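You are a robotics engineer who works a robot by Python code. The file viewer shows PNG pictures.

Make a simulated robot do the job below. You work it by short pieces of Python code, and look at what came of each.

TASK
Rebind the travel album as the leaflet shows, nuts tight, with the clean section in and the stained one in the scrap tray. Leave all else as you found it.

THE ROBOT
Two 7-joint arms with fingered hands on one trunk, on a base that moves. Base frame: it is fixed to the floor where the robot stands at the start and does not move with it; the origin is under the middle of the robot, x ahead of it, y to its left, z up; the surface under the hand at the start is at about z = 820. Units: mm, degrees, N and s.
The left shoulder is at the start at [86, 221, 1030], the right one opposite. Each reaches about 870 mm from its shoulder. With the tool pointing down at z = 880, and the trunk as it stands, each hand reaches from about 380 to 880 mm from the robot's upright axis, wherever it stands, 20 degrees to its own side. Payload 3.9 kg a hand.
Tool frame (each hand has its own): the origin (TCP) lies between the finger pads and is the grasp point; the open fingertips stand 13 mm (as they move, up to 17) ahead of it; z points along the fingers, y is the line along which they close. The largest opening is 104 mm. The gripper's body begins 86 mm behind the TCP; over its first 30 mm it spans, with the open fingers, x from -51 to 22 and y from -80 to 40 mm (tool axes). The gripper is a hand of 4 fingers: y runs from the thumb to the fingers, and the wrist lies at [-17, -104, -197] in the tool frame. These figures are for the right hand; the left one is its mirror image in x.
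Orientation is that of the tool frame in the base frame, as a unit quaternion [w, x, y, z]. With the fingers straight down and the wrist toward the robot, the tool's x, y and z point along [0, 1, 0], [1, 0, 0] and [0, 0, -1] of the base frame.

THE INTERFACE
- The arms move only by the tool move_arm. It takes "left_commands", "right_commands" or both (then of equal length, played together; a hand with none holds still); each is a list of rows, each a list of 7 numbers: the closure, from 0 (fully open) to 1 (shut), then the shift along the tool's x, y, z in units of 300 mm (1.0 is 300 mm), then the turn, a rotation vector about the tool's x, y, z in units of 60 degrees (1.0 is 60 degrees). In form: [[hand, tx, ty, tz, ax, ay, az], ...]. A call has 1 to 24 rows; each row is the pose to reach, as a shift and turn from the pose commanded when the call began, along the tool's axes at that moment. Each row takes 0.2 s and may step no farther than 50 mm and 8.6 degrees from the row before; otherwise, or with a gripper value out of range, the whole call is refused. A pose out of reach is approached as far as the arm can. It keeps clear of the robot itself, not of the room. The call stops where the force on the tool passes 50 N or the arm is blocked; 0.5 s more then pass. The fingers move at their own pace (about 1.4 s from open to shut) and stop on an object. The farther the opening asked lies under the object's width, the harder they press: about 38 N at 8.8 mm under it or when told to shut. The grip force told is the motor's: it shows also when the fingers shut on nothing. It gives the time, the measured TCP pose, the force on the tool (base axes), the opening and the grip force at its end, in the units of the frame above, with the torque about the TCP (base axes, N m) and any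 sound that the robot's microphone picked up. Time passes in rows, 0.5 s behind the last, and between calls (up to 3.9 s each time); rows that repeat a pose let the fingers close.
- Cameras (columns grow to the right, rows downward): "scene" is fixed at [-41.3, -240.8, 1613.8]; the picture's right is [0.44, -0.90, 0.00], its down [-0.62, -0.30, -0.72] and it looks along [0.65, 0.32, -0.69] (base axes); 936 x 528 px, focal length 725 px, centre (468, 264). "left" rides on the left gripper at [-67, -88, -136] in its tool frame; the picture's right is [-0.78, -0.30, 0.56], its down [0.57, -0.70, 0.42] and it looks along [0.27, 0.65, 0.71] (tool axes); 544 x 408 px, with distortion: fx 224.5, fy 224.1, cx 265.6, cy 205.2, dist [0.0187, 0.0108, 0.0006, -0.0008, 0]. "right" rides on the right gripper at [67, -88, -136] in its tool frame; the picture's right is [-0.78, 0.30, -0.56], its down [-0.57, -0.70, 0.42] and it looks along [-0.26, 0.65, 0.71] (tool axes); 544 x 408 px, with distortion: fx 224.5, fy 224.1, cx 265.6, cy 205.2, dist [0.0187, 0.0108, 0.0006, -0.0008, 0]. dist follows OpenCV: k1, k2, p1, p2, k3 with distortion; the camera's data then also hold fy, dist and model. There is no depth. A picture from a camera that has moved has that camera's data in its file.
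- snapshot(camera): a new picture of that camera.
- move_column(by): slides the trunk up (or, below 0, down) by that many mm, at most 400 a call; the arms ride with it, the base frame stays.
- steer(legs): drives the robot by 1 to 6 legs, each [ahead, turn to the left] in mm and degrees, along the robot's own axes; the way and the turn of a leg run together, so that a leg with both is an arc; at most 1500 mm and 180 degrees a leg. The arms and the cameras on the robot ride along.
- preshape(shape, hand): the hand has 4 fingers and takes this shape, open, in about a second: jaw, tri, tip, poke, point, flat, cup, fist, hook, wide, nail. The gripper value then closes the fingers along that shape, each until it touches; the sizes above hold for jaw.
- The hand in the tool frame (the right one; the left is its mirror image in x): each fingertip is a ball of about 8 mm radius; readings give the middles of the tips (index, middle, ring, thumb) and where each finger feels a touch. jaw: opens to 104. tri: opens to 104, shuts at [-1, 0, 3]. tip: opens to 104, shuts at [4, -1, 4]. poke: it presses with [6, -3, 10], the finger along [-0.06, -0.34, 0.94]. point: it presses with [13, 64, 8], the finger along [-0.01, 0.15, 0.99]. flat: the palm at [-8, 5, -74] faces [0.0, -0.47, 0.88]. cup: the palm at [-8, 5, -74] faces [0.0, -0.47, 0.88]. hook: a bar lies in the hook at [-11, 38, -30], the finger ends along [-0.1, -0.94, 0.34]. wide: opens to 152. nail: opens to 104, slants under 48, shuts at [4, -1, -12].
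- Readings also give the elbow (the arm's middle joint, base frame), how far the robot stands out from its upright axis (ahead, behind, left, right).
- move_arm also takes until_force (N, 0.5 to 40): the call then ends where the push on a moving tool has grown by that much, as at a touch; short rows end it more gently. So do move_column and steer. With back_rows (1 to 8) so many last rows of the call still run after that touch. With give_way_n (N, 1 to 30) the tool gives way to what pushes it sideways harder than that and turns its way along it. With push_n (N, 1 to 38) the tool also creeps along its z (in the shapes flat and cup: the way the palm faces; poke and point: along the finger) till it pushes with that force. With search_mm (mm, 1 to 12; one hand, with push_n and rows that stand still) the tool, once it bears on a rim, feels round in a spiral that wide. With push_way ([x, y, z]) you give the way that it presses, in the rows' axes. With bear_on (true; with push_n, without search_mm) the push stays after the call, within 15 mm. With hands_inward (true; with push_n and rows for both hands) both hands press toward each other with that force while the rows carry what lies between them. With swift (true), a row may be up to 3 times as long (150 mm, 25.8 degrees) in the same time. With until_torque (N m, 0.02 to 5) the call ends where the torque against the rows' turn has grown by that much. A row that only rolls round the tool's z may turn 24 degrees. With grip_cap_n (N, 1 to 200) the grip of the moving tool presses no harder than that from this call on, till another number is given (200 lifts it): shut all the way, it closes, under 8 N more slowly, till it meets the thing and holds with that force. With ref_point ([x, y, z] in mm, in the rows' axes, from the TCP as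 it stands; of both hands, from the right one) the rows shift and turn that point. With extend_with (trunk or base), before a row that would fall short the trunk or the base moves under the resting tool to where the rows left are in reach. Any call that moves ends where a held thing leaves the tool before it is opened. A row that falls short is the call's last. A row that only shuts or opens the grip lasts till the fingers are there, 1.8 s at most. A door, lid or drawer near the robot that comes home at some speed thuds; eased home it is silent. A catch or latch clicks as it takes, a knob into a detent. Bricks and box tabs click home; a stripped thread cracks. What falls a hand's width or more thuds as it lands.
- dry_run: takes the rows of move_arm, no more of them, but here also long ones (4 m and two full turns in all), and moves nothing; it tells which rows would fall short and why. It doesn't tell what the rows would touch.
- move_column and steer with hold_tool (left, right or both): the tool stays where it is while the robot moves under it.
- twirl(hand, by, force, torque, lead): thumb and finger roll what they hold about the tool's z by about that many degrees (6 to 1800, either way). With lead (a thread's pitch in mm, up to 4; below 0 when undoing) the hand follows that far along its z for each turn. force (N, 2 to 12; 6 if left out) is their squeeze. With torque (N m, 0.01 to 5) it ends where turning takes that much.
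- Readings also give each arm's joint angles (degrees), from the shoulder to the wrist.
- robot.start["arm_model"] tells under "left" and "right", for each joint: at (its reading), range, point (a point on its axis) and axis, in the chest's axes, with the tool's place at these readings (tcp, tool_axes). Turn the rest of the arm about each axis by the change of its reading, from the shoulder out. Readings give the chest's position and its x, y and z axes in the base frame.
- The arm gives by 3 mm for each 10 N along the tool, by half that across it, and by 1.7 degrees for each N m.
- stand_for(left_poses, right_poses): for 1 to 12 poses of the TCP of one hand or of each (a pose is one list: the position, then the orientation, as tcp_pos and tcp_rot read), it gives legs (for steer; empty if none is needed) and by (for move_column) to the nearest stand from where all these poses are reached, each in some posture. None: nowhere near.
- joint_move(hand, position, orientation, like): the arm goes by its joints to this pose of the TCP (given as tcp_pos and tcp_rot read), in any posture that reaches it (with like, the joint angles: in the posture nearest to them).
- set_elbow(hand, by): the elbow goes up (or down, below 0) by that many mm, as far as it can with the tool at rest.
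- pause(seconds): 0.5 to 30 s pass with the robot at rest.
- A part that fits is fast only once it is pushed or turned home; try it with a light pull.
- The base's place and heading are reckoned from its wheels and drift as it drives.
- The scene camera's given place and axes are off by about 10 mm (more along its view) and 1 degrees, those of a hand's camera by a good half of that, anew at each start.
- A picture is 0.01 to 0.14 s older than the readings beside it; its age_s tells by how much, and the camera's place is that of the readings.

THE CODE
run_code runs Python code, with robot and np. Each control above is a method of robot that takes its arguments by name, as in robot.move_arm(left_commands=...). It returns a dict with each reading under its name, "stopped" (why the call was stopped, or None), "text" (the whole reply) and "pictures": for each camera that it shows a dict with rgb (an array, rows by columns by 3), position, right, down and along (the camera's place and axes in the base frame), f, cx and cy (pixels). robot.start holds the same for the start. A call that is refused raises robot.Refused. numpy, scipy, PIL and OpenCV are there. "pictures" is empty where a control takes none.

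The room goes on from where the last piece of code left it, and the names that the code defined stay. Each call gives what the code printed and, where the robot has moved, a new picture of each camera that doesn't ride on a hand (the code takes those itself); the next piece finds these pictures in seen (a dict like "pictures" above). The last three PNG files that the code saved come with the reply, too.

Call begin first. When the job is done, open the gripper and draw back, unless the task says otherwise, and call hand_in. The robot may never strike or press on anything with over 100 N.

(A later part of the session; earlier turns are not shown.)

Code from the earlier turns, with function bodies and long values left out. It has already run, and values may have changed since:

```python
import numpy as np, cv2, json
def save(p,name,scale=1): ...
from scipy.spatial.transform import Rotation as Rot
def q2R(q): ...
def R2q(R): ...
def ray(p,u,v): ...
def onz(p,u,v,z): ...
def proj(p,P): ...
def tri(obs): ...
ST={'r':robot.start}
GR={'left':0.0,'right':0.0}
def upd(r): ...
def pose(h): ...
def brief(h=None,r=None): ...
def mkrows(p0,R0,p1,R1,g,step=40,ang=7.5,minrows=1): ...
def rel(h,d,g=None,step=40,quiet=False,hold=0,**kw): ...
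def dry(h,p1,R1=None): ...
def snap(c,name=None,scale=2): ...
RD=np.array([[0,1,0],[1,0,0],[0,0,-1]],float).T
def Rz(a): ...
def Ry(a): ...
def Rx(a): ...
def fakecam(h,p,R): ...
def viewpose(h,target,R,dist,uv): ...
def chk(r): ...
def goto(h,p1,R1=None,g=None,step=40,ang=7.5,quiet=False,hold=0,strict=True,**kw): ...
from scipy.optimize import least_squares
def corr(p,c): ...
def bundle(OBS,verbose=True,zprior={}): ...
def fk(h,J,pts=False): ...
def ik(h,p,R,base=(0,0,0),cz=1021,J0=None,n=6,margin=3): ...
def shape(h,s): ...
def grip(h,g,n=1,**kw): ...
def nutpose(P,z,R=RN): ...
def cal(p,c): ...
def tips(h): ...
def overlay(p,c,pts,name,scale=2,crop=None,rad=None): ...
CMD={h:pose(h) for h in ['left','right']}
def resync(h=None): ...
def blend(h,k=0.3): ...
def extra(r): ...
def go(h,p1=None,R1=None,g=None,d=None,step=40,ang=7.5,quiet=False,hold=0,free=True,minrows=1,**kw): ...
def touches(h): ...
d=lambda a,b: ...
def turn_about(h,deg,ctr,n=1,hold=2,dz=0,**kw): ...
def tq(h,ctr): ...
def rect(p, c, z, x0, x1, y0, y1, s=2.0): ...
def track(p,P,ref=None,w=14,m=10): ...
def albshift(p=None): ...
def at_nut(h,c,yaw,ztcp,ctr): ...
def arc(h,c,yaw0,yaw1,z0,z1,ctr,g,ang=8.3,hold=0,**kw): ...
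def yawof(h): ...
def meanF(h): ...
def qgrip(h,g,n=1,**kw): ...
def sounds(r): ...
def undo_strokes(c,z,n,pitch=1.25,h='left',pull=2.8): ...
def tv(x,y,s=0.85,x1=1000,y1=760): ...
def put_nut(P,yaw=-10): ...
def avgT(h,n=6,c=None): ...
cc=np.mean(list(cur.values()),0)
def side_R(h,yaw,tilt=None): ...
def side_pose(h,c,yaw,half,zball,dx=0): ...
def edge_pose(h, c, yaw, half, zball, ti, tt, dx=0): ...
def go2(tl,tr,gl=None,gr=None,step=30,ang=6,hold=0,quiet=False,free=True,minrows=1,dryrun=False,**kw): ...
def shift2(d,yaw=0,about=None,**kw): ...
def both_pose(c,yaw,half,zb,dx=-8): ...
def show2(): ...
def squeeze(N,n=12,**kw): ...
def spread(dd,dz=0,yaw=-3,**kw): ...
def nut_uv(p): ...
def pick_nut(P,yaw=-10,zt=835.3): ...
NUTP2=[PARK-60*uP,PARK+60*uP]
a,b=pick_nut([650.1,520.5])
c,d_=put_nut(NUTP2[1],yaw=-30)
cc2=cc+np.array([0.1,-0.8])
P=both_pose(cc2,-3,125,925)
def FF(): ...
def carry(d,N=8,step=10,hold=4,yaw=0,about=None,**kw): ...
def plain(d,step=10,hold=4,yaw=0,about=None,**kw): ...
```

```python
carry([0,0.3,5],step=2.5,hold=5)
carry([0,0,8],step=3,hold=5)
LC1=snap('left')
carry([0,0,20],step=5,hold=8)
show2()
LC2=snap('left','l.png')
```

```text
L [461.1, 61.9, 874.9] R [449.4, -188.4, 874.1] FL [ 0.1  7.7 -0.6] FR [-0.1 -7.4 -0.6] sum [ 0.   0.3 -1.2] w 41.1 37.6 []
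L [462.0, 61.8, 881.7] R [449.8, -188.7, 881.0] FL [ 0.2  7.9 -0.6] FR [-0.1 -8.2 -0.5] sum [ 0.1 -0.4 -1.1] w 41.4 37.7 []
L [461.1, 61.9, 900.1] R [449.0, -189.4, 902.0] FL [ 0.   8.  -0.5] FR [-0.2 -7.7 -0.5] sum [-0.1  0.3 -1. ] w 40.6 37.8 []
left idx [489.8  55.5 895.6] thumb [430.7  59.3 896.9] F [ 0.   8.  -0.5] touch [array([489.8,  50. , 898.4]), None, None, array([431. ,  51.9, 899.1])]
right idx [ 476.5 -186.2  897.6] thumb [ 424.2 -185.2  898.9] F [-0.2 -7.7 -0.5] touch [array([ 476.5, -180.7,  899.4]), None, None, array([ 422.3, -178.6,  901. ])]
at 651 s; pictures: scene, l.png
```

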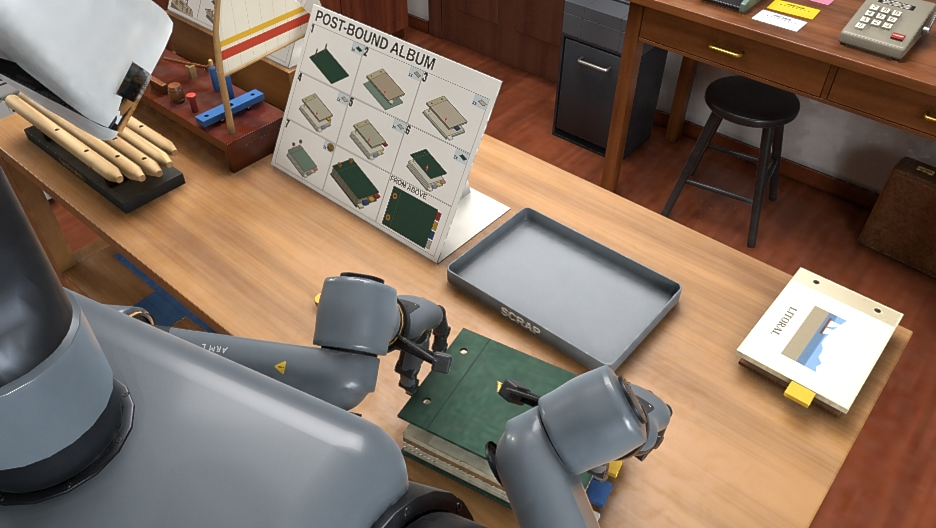

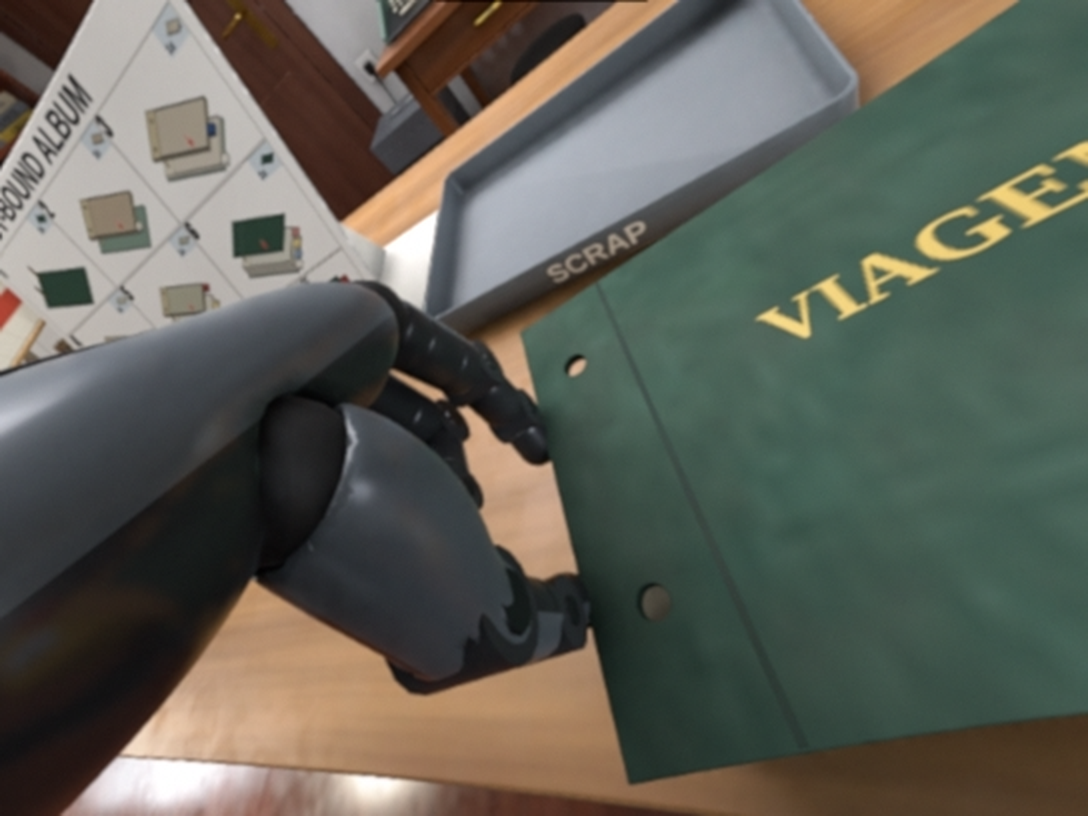

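```python
carry([0,0,12],step=6,hold=0)
shift2([97.5,292.8,0],dryrun=True)
carry([48,146,0],step=12,hold=2)
carry([49.5,146.8,0],step=12,hold=4)
show2(); print(ST['r']['right_elbow'],ST['r']['right_joint angles'])
LC3=snap('left','l.png'); RC3=snap('right','r.png')
```

```text
L [462.0, 61.1, 913.9] R [449.2, -188.9, 914.2] FL [-0.3  8.4 -0.3] FR [ 0.2 -7.4 -0.9] sum [-0.1  1.  -1.2] w 43.0 37.8 []
every row is in reach
left fingertips at the last pose, as now bent (base frame): [[588.0, 345.0, 910.0], [555.0, 362.0, 959.0], [549.0, 381.0, 968.0], [530.0, 349.0, 911.0]]
right fingertips at the last pose, as now bent (base frame): [[571.0, 111.0, 912.0], [539.0, 98.0, 964.0], [532.0, 80.0, 971.0], [518.0, 112.0, 913.0]]
left pos [478.8, 113.0, 913.7] rot [0.001, 0.672, 0.74, 0.0] F [-0.2, -0.3, 0.6] T [0.0, 0.01, -0.04] w 40.7 gf 0.1 J [22.5, 49.2, -56.7, 127.6, 8.5, -83.4, 77.1]
right pos [466.0, -140.0, 915.0] rot [0.001, 0.782, 0.624, 0.001] F [-0.6, -0.3, 0.0] T [0.01, -0.02, -0.03] w 42.5 gf 0.1 J [2.3, 27.4, -39.2, 126.3, -9.0, -89.7, 57.9]
STOPPED: stopped in row 6 (right hand): the held thing left the tool; the commanded pose is now the measured one
  > stopped in row 6 (right hand): the held thing left the tool; the commanded pose is now the measured one
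Traceback (most recent call last):
  File "code45", line 4, in <module>
    carry([48,146,0],step=12,hold=2)
    ~~~~~^^^^^^^^^^^^^^^^^^^^^^^^^^^
  File "code43", line 4, in carry
    r=shift2(d,yaw=yaw,about=about,step=step,hold=hold,quiet=True,free=False,push_n=N,hands_inward=True,**kw)
  File "code38", line 29, in shift2
    return go2(*T,**kw)
  File "code38", line 22, in go2
    if 'out of reach' in r['text'] or (r['stopped'] and 'until_force' not in kw): raise RuntimeError('move fell short')
                                                                                  ^^^^^^^^^^^^^^^^^^^^^^^^^^^^^^^^^^^^^
RuntimeError: move fell short
at 654 s; pictures: scene
```

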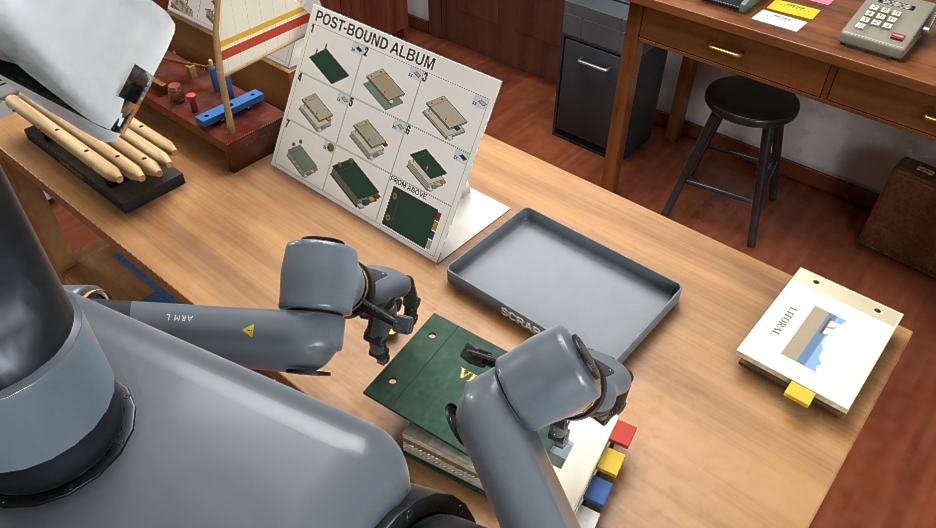

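```python
print(ST['r']['text'])
La=snap('left','l.png'); Ra=snap('right','r.png')
Sa=snap('scene'); save(Sa['rgb'][270:528,320:660],'s.png',3)
```

```text
t: 654.0
left_tcp_pos: [478.8, 113.0, 913.7]
left_tcp_rot: [0.001, 0.672, 0.74, 0.0]
left_wrist_force: [-0.2, -0.3, 0.6]
left_wrist_torque: [0.0, 0.01, -0.04]
left_grip_width: 40.7
left_grip_force: 0.1
left_shape: tip
left_fingertips: [[-8.5, 27.3, 4.9], [10.6, -2.3, -45.3], [29.5, -6.3, -53.8], [-1.3, -29.5, 3.0]]
left_joint angles: [22.5, 49.2, -56.7, 127.6, 8.5, -83.4, 77.1]
left_elbow: [191.4, 417.3, 1078.8]
right_tcp_pos: [466.0, -140.0, 915.0]
right_tcp_rot: [0.001, 0.782, 0.624, 0.001]
right_wrist_force: [-0.6, -0.3, 0.0]
right_wrist_torque: [0.01, -0.02, -0.03]
right_grip_width: 42.5
right_grip_force: 0.1
right_shape: tip
right_fingertips: [[9.4, 28.1, 4.1], [-11.3, -2.8, -46.2], [-31.0, -7.6, -54.3], [-0.7, -30.1, 3.4]]
right_joint angles: [2.3, 27.4, -39.2, 126.3, -9.0, -89.7, 57.9]
right_elbow: [105.7, -340.6, 997.2]
left joints allow a turn about the tool's z of: [260.0, -40.0]
right joints allow a turn about the tool's z of: [40.0, -270.0]
trunk travel left (down, up): [-715.0, 225.0]
robot x, y, heading: [2.4, 0.5, 0.2]
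stands out: [531.0, 235.0, 489.0, 415.0]
chest position: [0.6, -1.4, 1261.4]
chest axes: [[1.0, -0.0001, 0.0001], [0.0001, 1.0, 0.0011], [-0.0001, -0.0011, 1.0]]
stopped in row 6 (right hand): the held thing left the tool; the commanded pose is now the measured one
at 654 s; pictures: l.png, r.png, s.png
```

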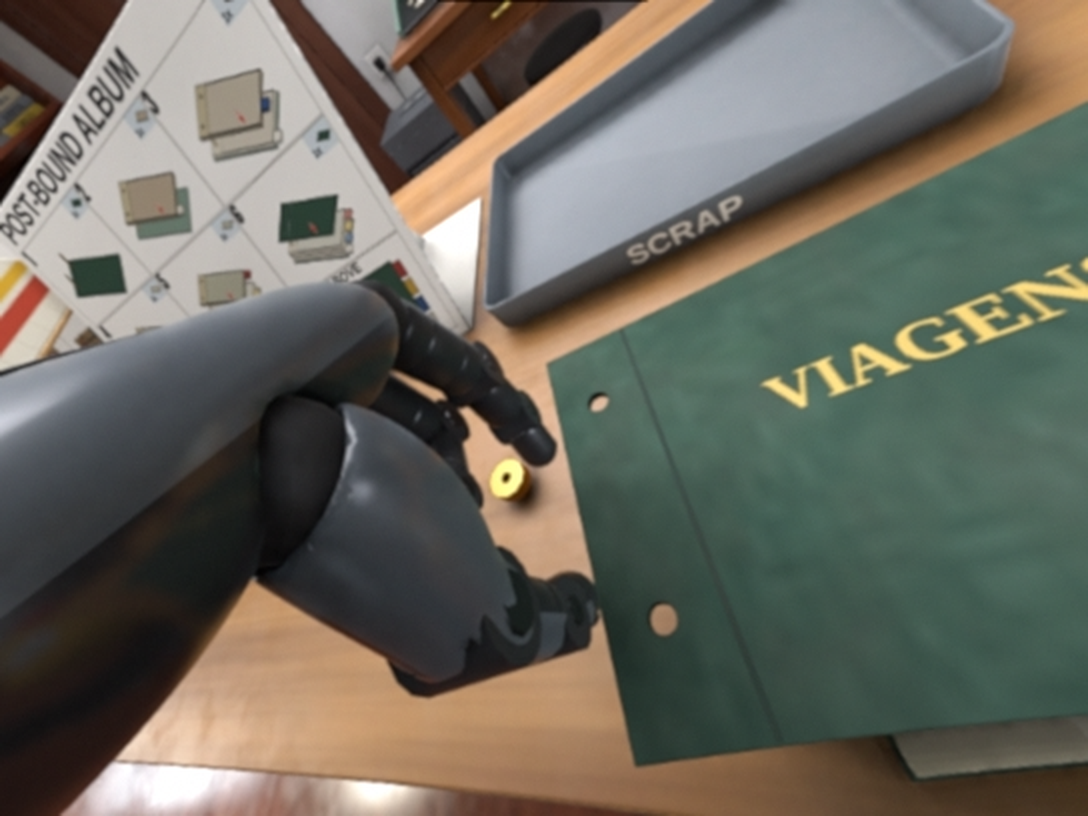

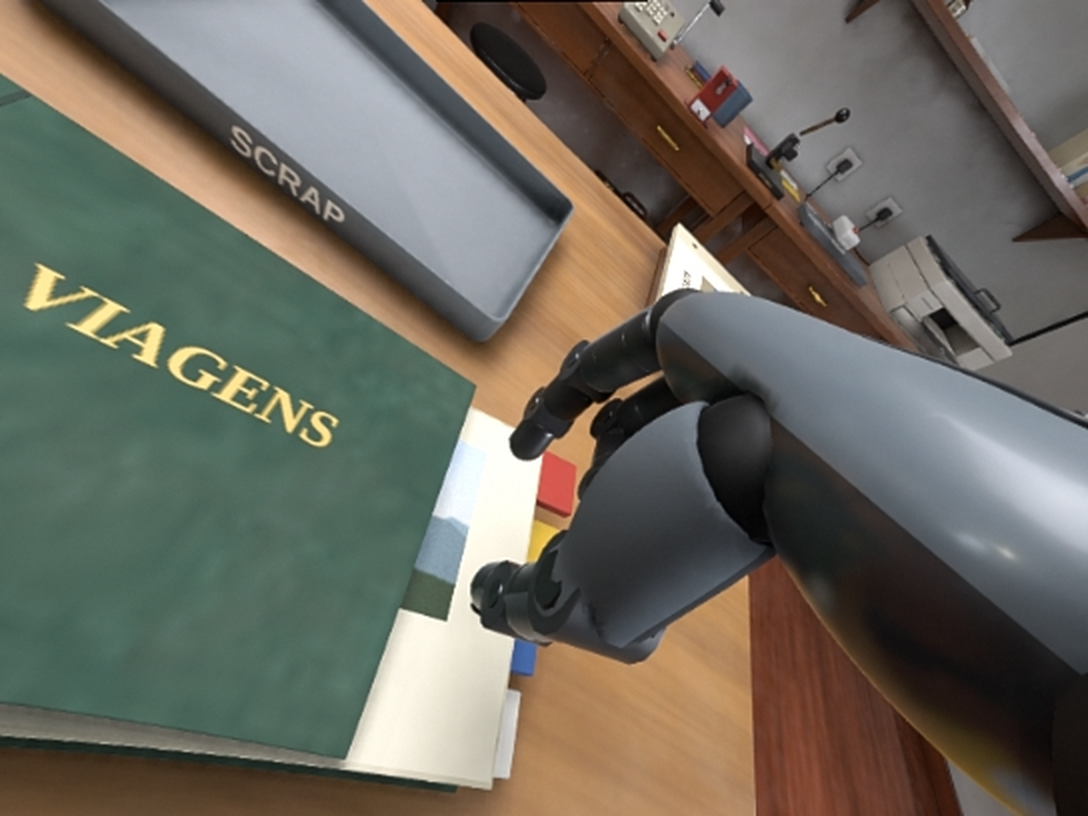

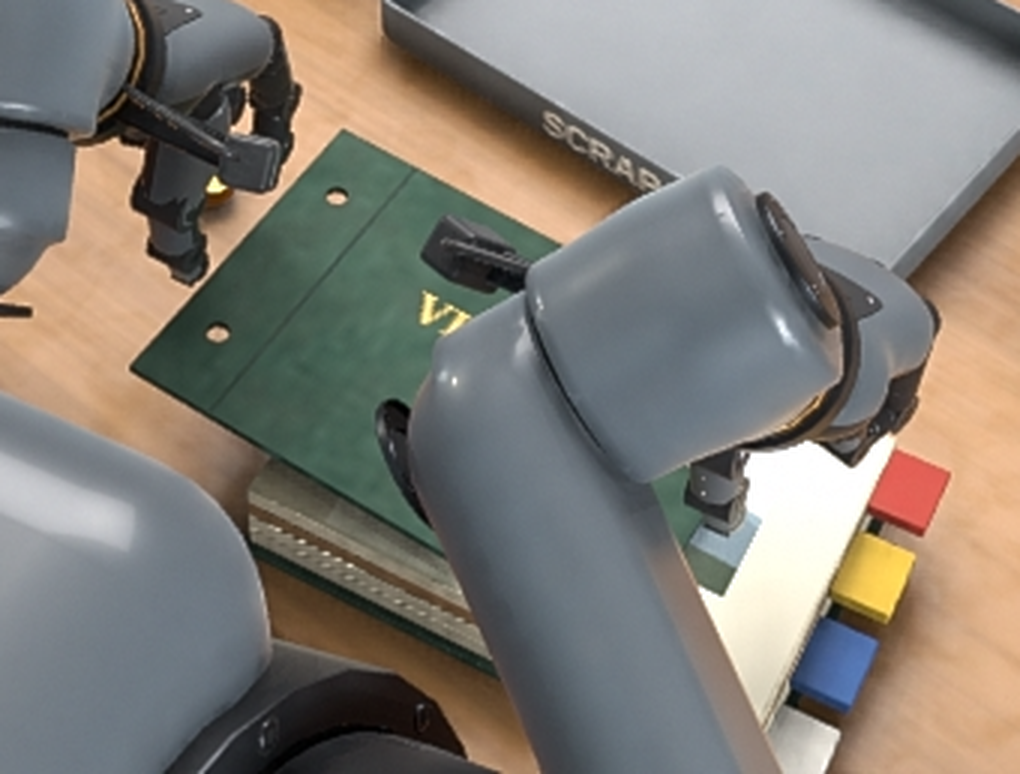

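```python
COVER=dict(A=(80,115,0),B=(-80,115,0),C=(80,-115,0),D=(-80,-115,0),H1=(45,95,0),H2=(-45,95,0))
SECT=dict(A=(75,110,0),B=(-75,110,0),C=(75,-110,0),D=(-75,-110,0),H1=(45,95,0),H2=(-45,95,0))
def fitboard(model,obs,x0,flat_z=None,verbose=True):
    def T(x): return Rot.from_euler('ZXY',[x[3],x[4],x[5]],degrees=True).as_matrix(),x[:3]
    def f(x):
        R,t=T(x); res=[]
        for p,c,d in obs:
            q=cal(p,c)
            for n,uv in d.items(): res+=list(proj(q,R@np.array(model[n],float)+t)[0]-np.array(uv))
        if flat_z is not None: res+=[(x[2]-flat_z)*3,x[4]*10,x[5]*10]
        return np.array(res)
    s=least_squares(f,np.array(list(x0)+[0]*(6-len(x0)),float))
    if verbose:
        with np.printoptions(precision=2): print('pose',s.x,'res',np.round(s.fun,1))
    return T(s.x)
def half(d,s=2,o=(0,0)): return {k:(u/s+o[0],v/s+o[1]) for k,(u,v) in d.items()}
Rc,tc=fitboard(COVER,[(La,'left',half(dict(A=(547,364),B=(636,765),H1=(599,402),H2=(664,619)))),(Ra,'right',half(dict(C=(476,385),D=(346,758)))),(Sa,'scene',half(dict(A=(343,128),B=(130,369),H1=(337,196),H2=(217,332)),3,(320,270)))],[478,-13,875,-3])
for n in 'ABCD': print(n,Rc@np.array(COVER[n])+tc)
```

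```text
pose [478.13  -5.96 876.95  -5.29   3.97   0.81] res [ 1.1  0.4  1.3  0.4  0.9  0.3  0.6 -0.5  0.  -1.5 -1.2 -0.  -0.2 -0.3
 -0.5 -2.1 -0.3 -0.6  0.2 -1.2]
A [568.4 101.  883.8]
B [409.  115.6 886. ]
C [ 547.2 -127.5  867.9]
D [ 387.9 -112.9  870.1]
at 654 s; pictures: none, as the robot has not moved
```

```python
def edge_pose2(h,c,yaw,half_,zball,dx=0,roll=10,f=None,r=7.0):
    s=1 if h=='left' else -1
    f=f or ST['r'][h+'_fingertips']; ti=np.array(f[0],float); tt=np.array(f[3],float)
    w=RD@(ti-tt); w/=np.linalg.norm(w)
    R0=Rot.align_vectors([[1,0,0]],[w])[0].as_matrix()
    R=Rz(yaw)@Rx(-s*roll)@R0@RD
    b=np.array([c[0],c[1],zball])+Rz(yaw)@np.array([dx,s*(half_+r),0])
    return b-R@((ti+tt)/2),R
resync()
go('right',d=[0,-75,10],quiet=True)
go('left',d=[0,15,10],quiet=True,g=0.0); qgrip('left',0.0,2); print(ST['r']['left_fingertips'])
p,R=edge_pose2('left',tc[:2],-5.3,115+10,882.5); print(p,R@[0,0,1])
go('left',p+[0,0,20],R,quiet=True); go('left',p,R,quiet=True,step=8)
p,R=edge_pose2('left',tc[:2]+[-2,-14],-4.8,115,882.0)
go('left',p,R,quiet=True,step=3,hold=3); print(meanF('left'),touches('left'))
snap('left','l.png')
```

```text
[[-11.3, 58.3, 2.9], [10.6, -2.3, -45.3], [29.5, -6.3, -53.8], [0.0, -59.7, 1.3]]
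[491.  131.4 883.6] [-0.  -0.2 -1. ]
[ 0.1  0.  -0. ] []
at 661 s; pictures: scene, l.png
```

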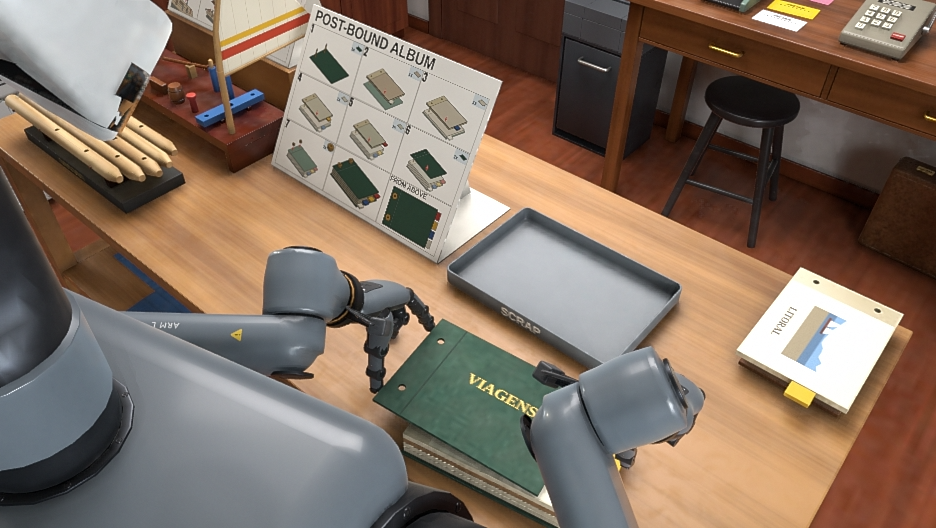

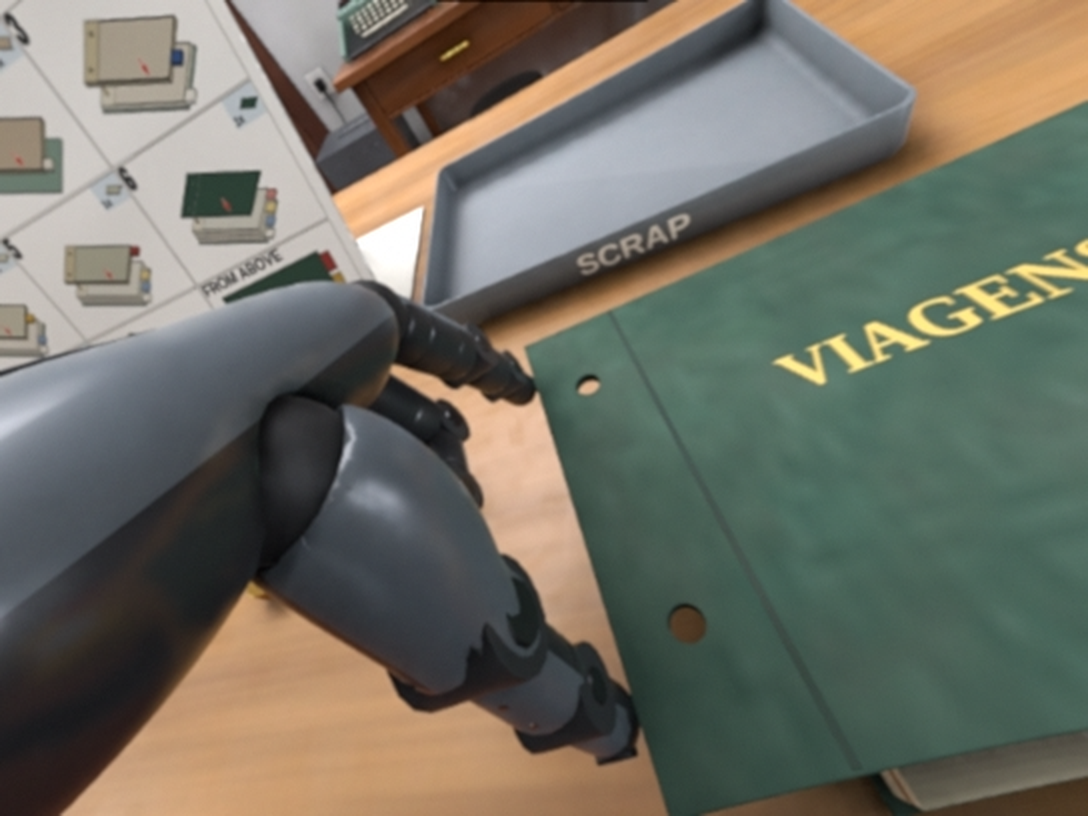

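```python
p,R=edge_pose2('left',[473.5,-42],-3.8,115,879.5)
go('left',p,R,quiet=True,step=3,hold=3); print(meanF('left'),touches('left'))
p,R=edge_pose2('left',[471.5,-64.5],-3,115,877.5)
go('left',p,R,quiet=True,step=3,hold=3); print(meanF('left'),touches('left'))
La=snap('left','l.png'); Ra=snap('right','r.png')
```

```text
[0.1 0.5 0. ] []
[ 0.1  0.2 -0.4] []
at 668 s; pictures: scene, l.png, r.png
```

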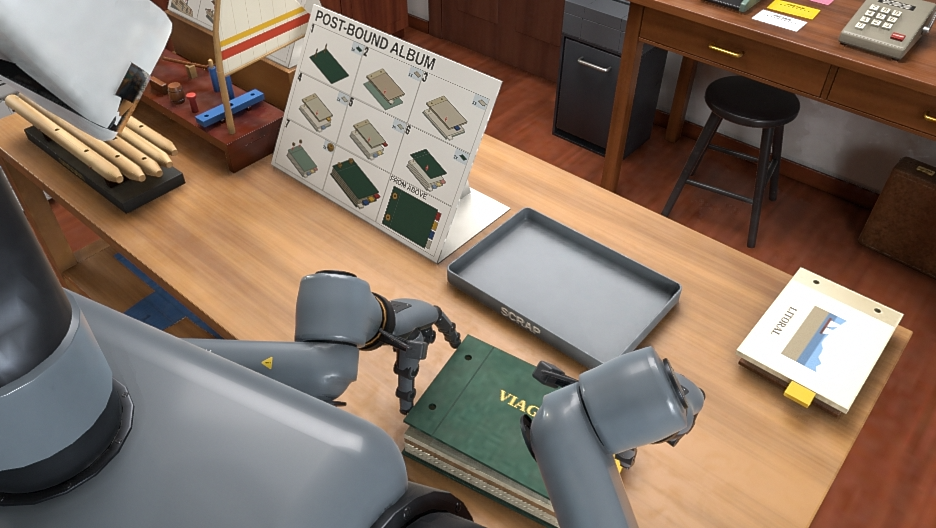

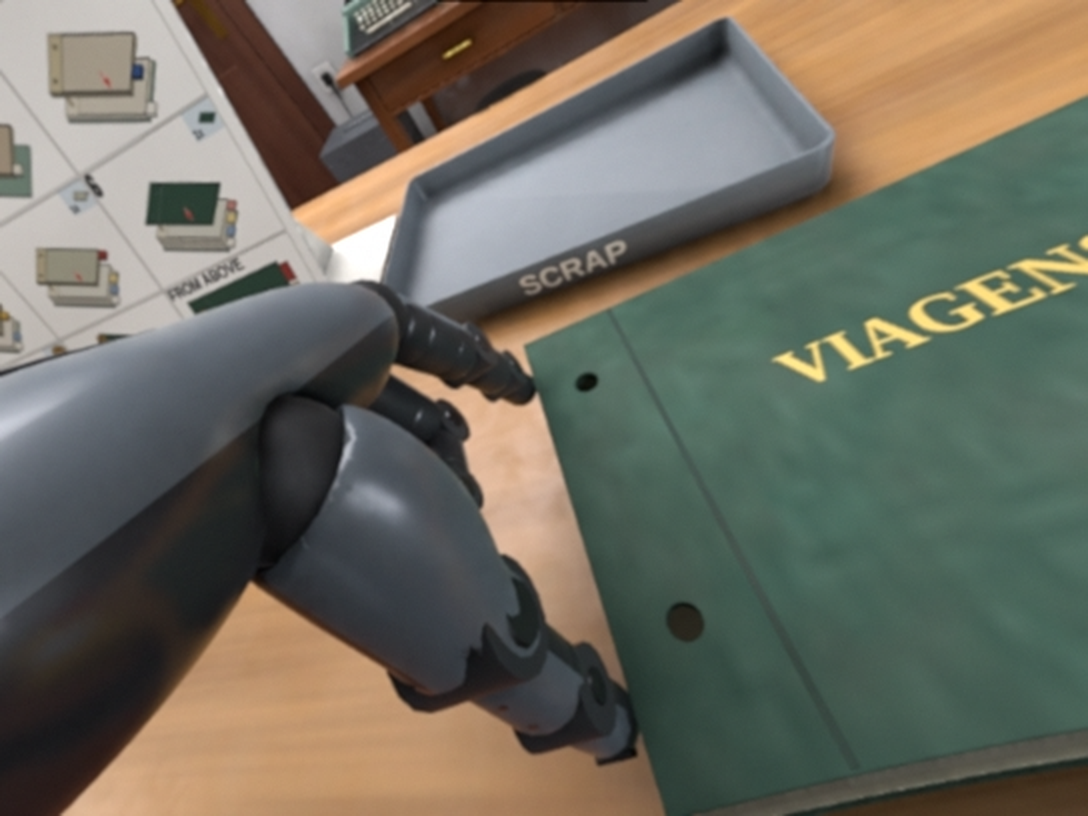

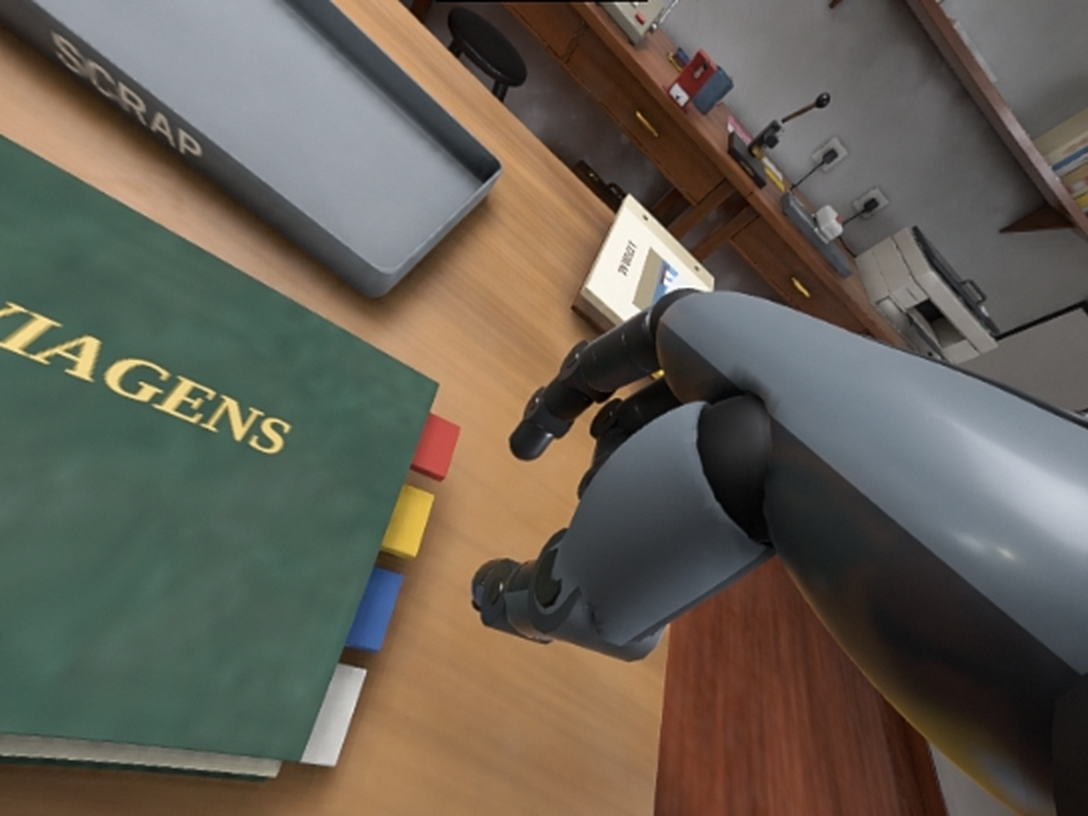

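```python
qgrip('right',0.65); qgrip('right',0.47,2); print(ST['r']['right_fingertips'],ST['r']['right_grip_width'])
Rc,tc=fitboard(COVER,[(La,'left',half(dict(A=(525,345),H1=(586,381),H2=(685,621)))),(Ra,'right',half(dict(C=(439,383),D=(300,763))))],[471,-64,872,-3])
p,R=edge_pose2('right',[471.5,-64.5],-3,115+4,863.3,dx=-19)
go('right',p+[0,-3,25],R,quiet=True); go('right',p,R,quiet=True,step=5,hold=3); show2()
r=squeeze(6,n=12,grip_cap_n=1); show2()
r=squeeze(18,n=10); show2(); brief()
```

```text
[[9.8, 34.3, 5.1], [-11.5, -4.0, -46.0], [-30.1, -6.7, -54.6], [0.4, -35.9, 3.3]] 53.1
pose [471.69 -66.25 876.64  -3.15   3.29   2.24] res [-0.5  0.2  0.6  0.   0.4 -0.5 -0.5 -0.7 -0.3  0.3]
left idx [537.1  52.4 877.8] thumb [418.7  58.5 877.9] F [-0.1 -0.  -0.3] touch []
right idx [ 480.2 -191.4  864.3] thumb [ 409.4 -187.8  864.2] F [0.4 0.1 0.2] touch []
  > left_mean force: [0.59, 5.35, 0.41]
  > left_touch: [[-16.5, 50.1, 4.4], -, -, [-7.4, -57.8, 1.9]]
  > right_mean force: [-0.79, -5.35, -0.13]
  > right_touch: [[15.0, 32.6, 3.8], -, -, [5.8, -38.1, 2.5]]
left idx [529.5  50.5 873.1] thumb [422.2  57.  875.8] F [0.6 5.3 0.4] touch [array([529.7,  45.9, 875.4]), None, None, array([421.5,  50.3, 876.6])]
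right idx [ 481.7 -187.8  863.2] thumb [ 410.6 -185.5  864.2] F [-0.8 -5.3 -0.1] touch [array([ 480.9, -182.7,  865.4]), None, None, array([ 409.7, -178.5,  864.9])]
  > left_mean force: [0.33, 15.93, 1.78]
  > left_touch: [[-15.8, 49.4, 4.7], -, -, [-6.2, -58.3, 2.3]]
  > right_mean force: [-1.09, -16.08, -0.05]
  > right_touch: [[15.0, 34.2, 2.9], -, -, [4.5, -37.0, 3.0]]
left idx [528.4  50.  874.8] thumb [422.3  57.7 877.2] F [ 0.3 15.9  1.8] touch [array([529. ,  46.1, 875.6]), None, None, array([421.,  51., 877.])]
right idx [ 482.2 -187.   863.3] thumb [ 411.2 -185.5  863. ] F [ -1.1 -16.1  -0.1] touch [array([ 483.1, -182.3,  866.3]), None, None, array([ 411.3, -178. ,  864.3])]
left pos [478.9, 60.2, 877.9] rot [0.058, 0.688, 0.721, -0.059] F [0.0, 18.3, 1.9] T [0.0, 0.12, -0.16] w 86.9 gf 0.0 J [18.5, 41.9, -57.8, 121.0, 4.0, -72.4, 78.4]
right pos [446.5, -190.3, 866.7] rot [-0.049, 0.773, 0.629, 0.063] F [-1.1, -18.3, 0.5] T [-0.01, 0.02, -0.35] w 55.5 gf 1.0 J [-13.9, 32.0, -28.3, 127.6, -2.3, -67.8, 54.2]
at 680 s; pictures: scene
```

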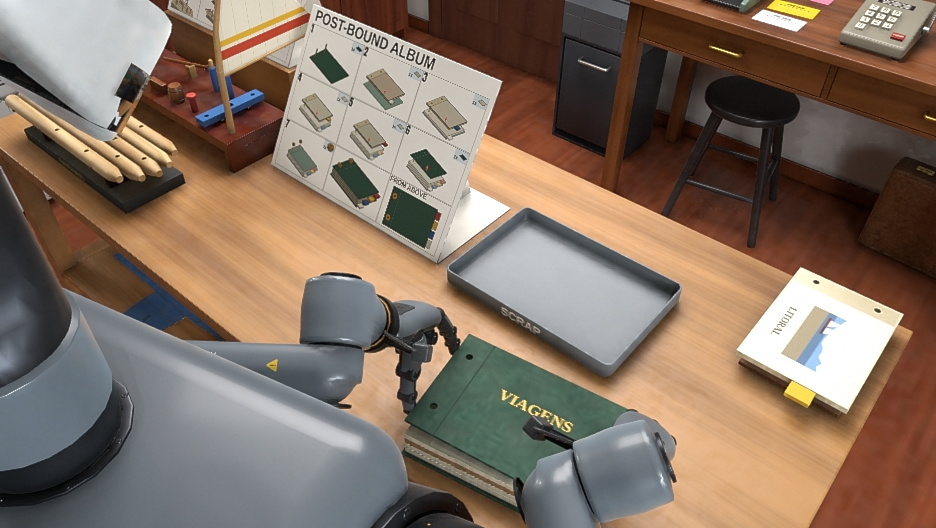

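```python
def ease(n):
    t=np.linspace(0,1,n+1)[1:]; a=min(0.5,3.0/n)
    v=np.minimum(np.minimum((t-0.5/n)/a,(1-t+0.5/n)/a),1); s=np.cumsum(v); return s/s[-1]
def carry2(d,N=18,vmax=5,hold=3,yaw=0,about=None,dl=(0,0,0),dr=(0,0,0),quiet=False,**kw):
    d=np.array(d,float); L=max(np.linalg.norm(d+dl),np.linalg.norm(d+dr),abs(np.radians(yaw))*150)
    n=int(np.ceil(L/vmax))+3; assert n+hold<=24,n
    rows={}; T={}
    for h,e in (('left',dl),('right',dr)):
        p0,R0=CMD[h]; a=p0 if about is None else np.array([about[0],about[1],p0[2]]); rr=[]
        for s in ease(n):
            p=a+Rz(yaw*s)@(p0-a)+(d+e)*s; R=Rz(yaw*s)@R0
            rr.append([float(GR[h])]+list(map(float,R0.T@(p-p0)/300))+list(map(float,Rot.from_matrix(R0.T@R).as_rotvec(degrees=True)/60)))
        rows[h]=rr+[rr[-1]]*hold; T[h]=(p,R)
    if N: kw.update(push_n=N,hands_inward=True)
    r=upd(robot.move_arm(left_commands=rows['left'],right_commands=rows['right'],**kw))
    if N or chk(r): resync()
    else: CMD.update(T)
    a,b=FF()
    if not quiet: print('L',r['left_tcp_pos'],'R',r['right_tcp_pos'],'FL',a,'FR',b,'sum',a+b,'w',r['left_grip_width'],r['right_grip_width'],sounds(r))
    if chk(r):
        extra(r)
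        if 'until_force' not in kw or 'left the tool' in r['text'] or 'out of reach' in r['text']: raise RuntimeError('carry stopped')
    return r
carry2([0,0,3],dr=(0,0,12),vmax=2.5,hold=5)
carry2([0,0,3],vmax=2,hold=5); show2()
Lb=snap('left')
carry2([6,25,0],vmax=4); show2()
carry2([-6,-25,0],vmax=4); show2()
Lc=snap('left')
save(np.hstack([Lb['rgb'][150:408,230:440],Lc['rgb'][150:408,230:440]]),'o.png',3)
```

```text
L [478.8, 60.1, 878.4] R [447.0, -190.9, 880.6] FL [ 0.2 18.  -0.8] FR [ -0.2 -18.   -0.7] sum [ 0.   0.  -1.5] w 86.2 56.0 []
L [478.2, 59.7, 882.7] R [447.5, -192.0, 883.7] FL [ 0.1 18.1 -0.6] FR [ -0.1 -18.   -0.6] sum [-0.1  0.1 -1.1] w 88.3 56.0 []
left idx [527.6  50.1 879.6] thumb [421.3  56.7 882.2] F [ 0.1 18.1 -0.6] touch [array([528.4,  45.6, 881.1]), None, None, array([421.4,  51.3, 881.7])]
right idx [ 483.3 -188.8  880.7] thumb [ 413.  -187.4  879.9] F [ -0.1 -18.   -0.6] touch [array([ 483.4, -183. ,  880.4]), None, None, array([ 411.8, -181. ,  880.5])]
L [483.9, 83.9, 881.9] R [453.4, -165.1, 885.2] FL [ 0.1 18.  -0.5] FR [ -0.3 -18.   -0.6] sum [-0.2  0.  -1.1] w 86.9 56.0 []
left idx [533.3  74.3 878.8] thumb [426.7  80.3 881.5] F [ 0.1 18.  -0.5] touch [array([533.8,  70.3, 880.9]), None, None, array([427.7,  74.3, 881.1])]
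right idx [ 489.2 -161.9  882.3] thumb [ 418.9 -160.5  881.4] F [ -0.3 -18.   -0.6] touch [array([ 489.7, -156.2,  882.8]), None, None, array([ 417.6, -154.2,  882.8])]
L [480.4, 58.9, 882.6] R [445.8, -191.6, 884.1] FL [ 0.3 17.7 -0.7] FR [  0.5 -17.7  -0.8] sum [ 0.8 -0.  -1.5] w 87.0 56.0 []
left idx [529.8  49.1 879.5] thumb [423.2  55.4 882.2] F [ 0.3 17.7 -0.7] touch [array([528.7,  44.3, 881.7]), None, None, array([423.8,  48.9, 882.3])]
right idx [ 481.6 -188.4  881.1] thumb [ 411.3 -187.   880.4] F [  0.5 -17.7  -0.8] touch [array([ 482.3, -183.2,  881.4]), None, None, array([ 410.3, -178.7,  881.2])]
at 693 s; pictures: scene, o.png
```

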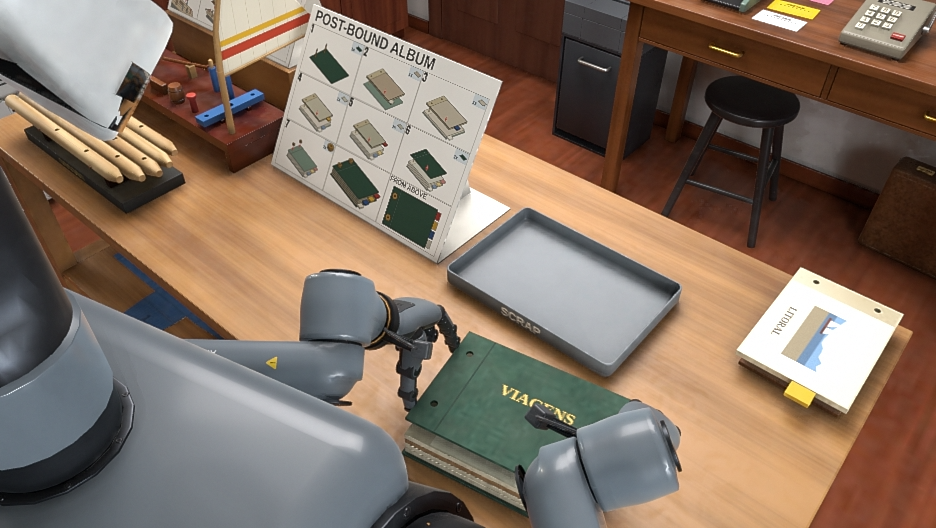

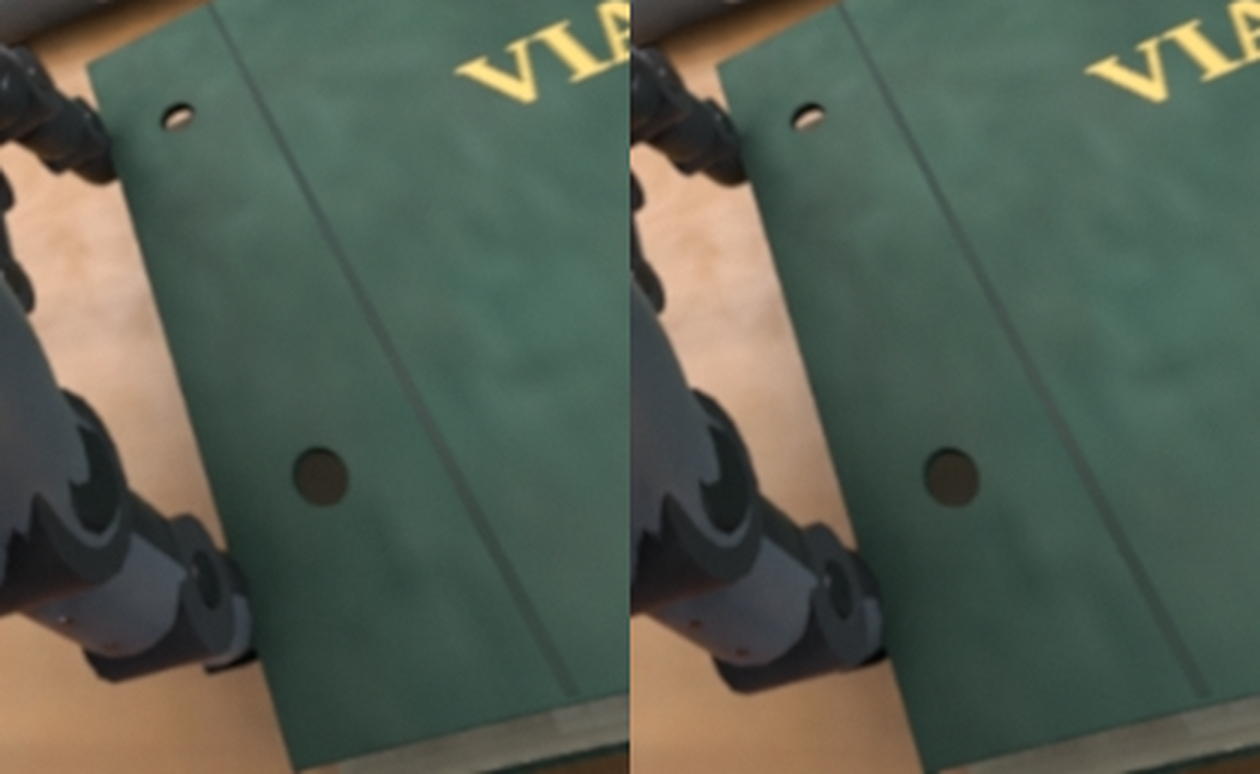

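```python
carry2([0,0,13],vmax=3)
for i in range(5):
    carry2([87/5,296/5,0],vmax=4,hold=2)
show2(); brief()
Lc=snap('left','l.png'); Rc_=snap('right','r.png')
```

```text
L [478.9, 59.2, 894.3] R [445.7, -190.2, 896.7] FL [ 0.2 18.6 -0.6] FR [ -0.4 -18.6  -0.5] sum [-0.2 -0.  -1.1] w 85.7 56.0 []
L [494.3, 117.9, 894.9] R [462.6, -132.4, 897.9] FL [ 0.5 18.5 -0.8] FR [ -0.3 -18.5  -0. ] sum [ 0.2  0.1 -0.8] w 85.8 56.0 []
L [513.3, 177.9, 893.9] R [479.4, -72.5, 898.8] FL [ 0.4 18.3 -0.9] FR [  0.2 -18.3  -0.2] sum [ 0.6  0.  -1.1] w 85.3 56.1 []
L [530.3, 236.8, 893.9] R [496.5, -13.8, 899.6] FL [ 0.  18.6 -0.8] FR [  0.2 -18.2  -0.3] sum [ 0.2  0.5 -1.1] w 85.3 56.4 []
L [546.5, 297.8, 892.2] R [514.0, 47.7, 900.1] FL [-0.1 18.6 -0.9] FR [ -0.3 -18.8  -0.2] sum [-0.4 -0.2 -1. ] w 84.0 56.5 []
L [564.0, 355.5, 891.8] R [528.9, 107.2, 900.3] FL [-0.5 18.5 -0.9] FR [  0.  -18.7  -0.2] sum [-0.5 -0.2 -1.1] w 85.0 56.6 []
left idx [613.  345.6 888.3] thumb [508.4 351.3 891.4] F [-0.5 18.5 -0.9] touch [array([613.6, 340.7, 891.4]), None, None, array([506.4, 346. , 891.6])]
right idx [564.7 110.3 897.4] thumb [494.4 111.9 896.5] F [  0.  -18.7  -0.2] touch [array([565.9, 115.6, 896.5]), None, None, array([493.7, 118.1, 897.2])]
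left pos [564.0, 355.5, 891.8] rot [0.058, 0.689, 0.72, -0.06] F [-0.7, 18.9, -0.3] T [0.01, 0.01, -0.29] w 85.0 gf 0.0 J [10.4, 73.3, -33.6, 107.5, 47.3, -39.7, 47.2]
right pos [528.9, 107.2, 900.3] rot [-0.05, 0.774, 0.628, 0.064] F [0.2, -16.8, -0.7] T [-0.03, -0.04, -0.41] w 56.6 gf 0.9 J [21.8, -5.0, -49.0, 88.3, -18.2, -83.1, 70.8]
at 721 s; pictures: scene, l.png, r.png
```

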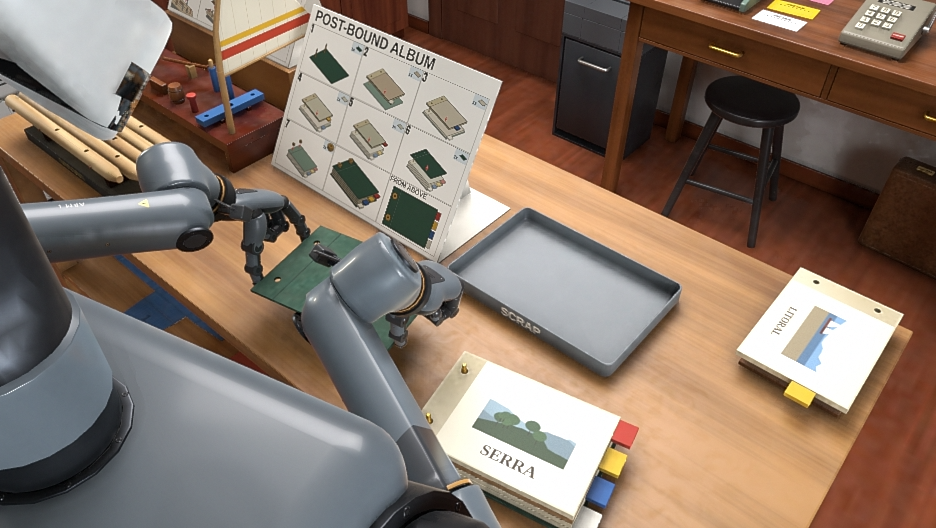

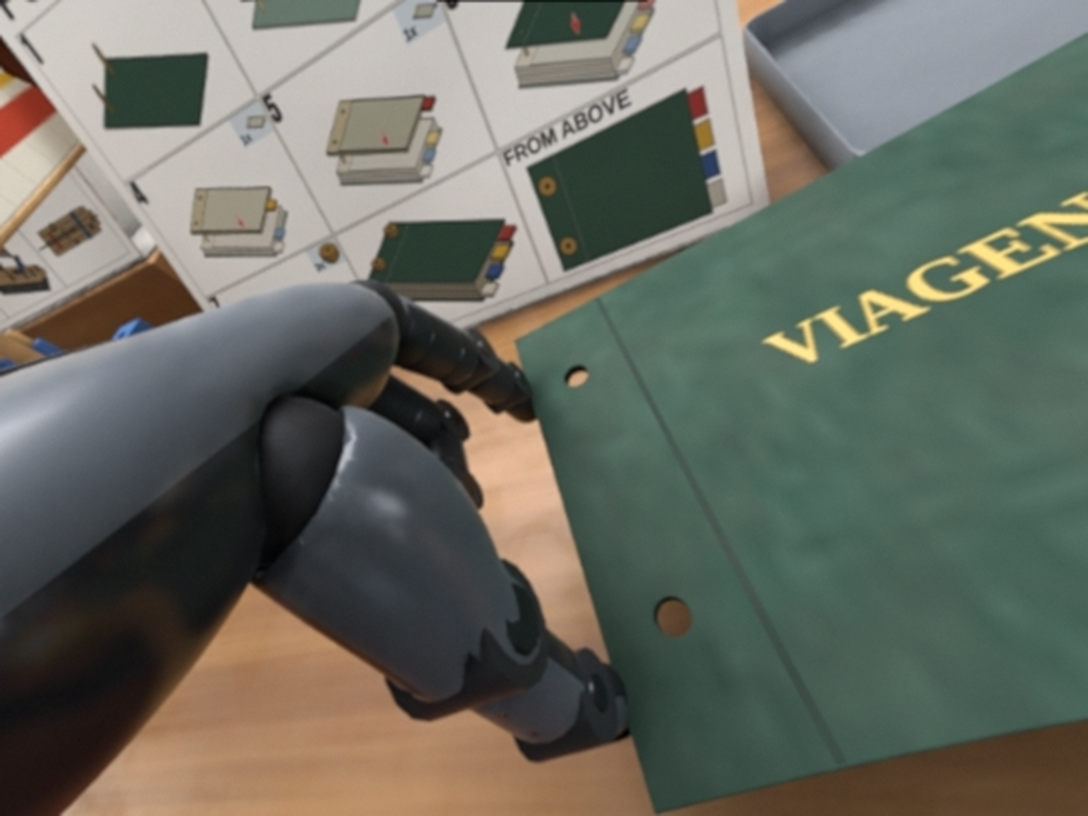

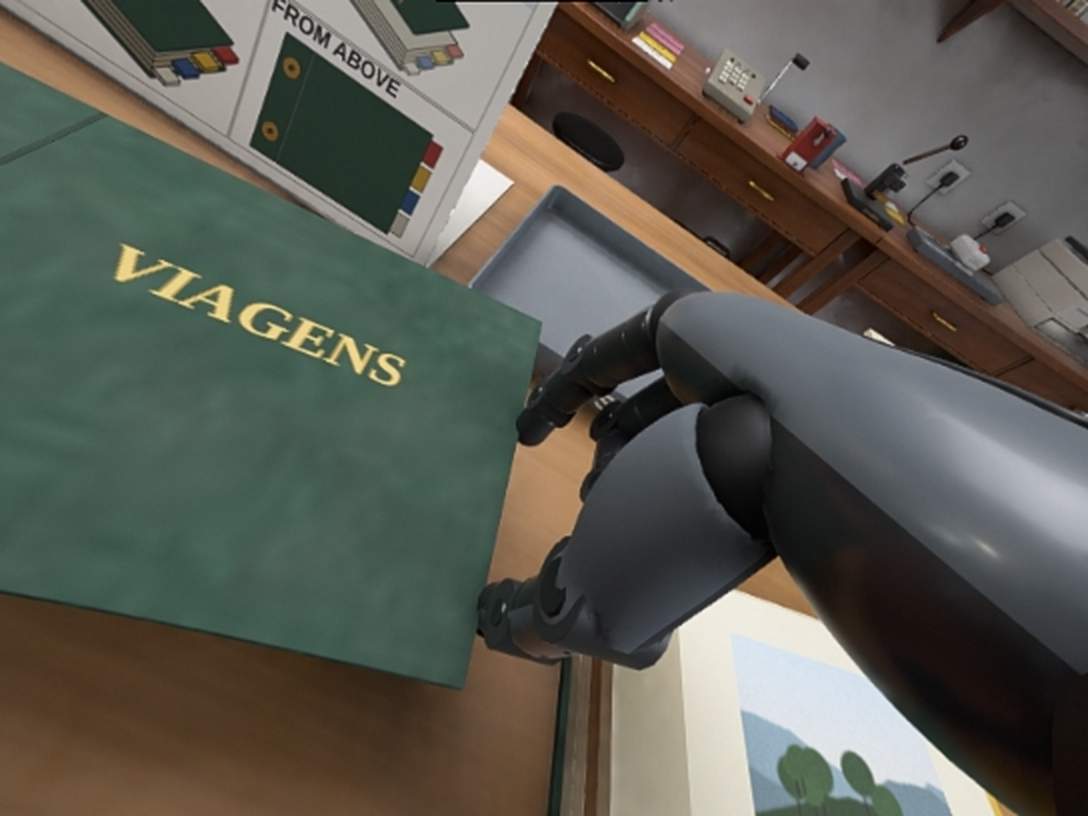

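```python
Rc,tc=fitboard(COVER,[(Lc,'left',half(dict(A=(516,341),B=(654,811),H1=(577,377),H2=(673,617)))),(Rc_,'right',half(dict(C=(542,323),D=(464,688))))],[556,229,895,-3])
carry2([4.0,-1,-42],dr=(0,0,-5.5),vmax=4); show2()
Lc=snap('left','l.png')
```

```text
pose [559.33 227.5  896.82  -3.5   -0.9   -0.16] res [ 0.5  0.  -0.1  0.7  0.9 -0.3 -0.  -0.5  0.7 -0.1 -0.9 -0.8]
L [567.5, 355.9, 850.4] R [532.8, 105.8, 852.3] FL [-0.3 18.2 -0.8] FR [  0.3 -18.   -0.9] sum [-0.   0.1 -1.7] w 85.2 56.6 []
left idx [616.4 346.  846.9] thumb [510.4 352.5 849.8] F [-0.3 18.2 -0.8] touch [array([616.2, 340.6, 850.7]), None, None, array([510.6, 346.1, 850.3])]
right idx [568.6 108.9 849.2] thumb [498.3 110.5 848.6] F [  0.3 -18.   -0.9] touch [array([570.6, 114.3, 849.8]), None, None, array([498. , 118.1, 849.6])]
at 727 s; pictures: scene, l.png
```

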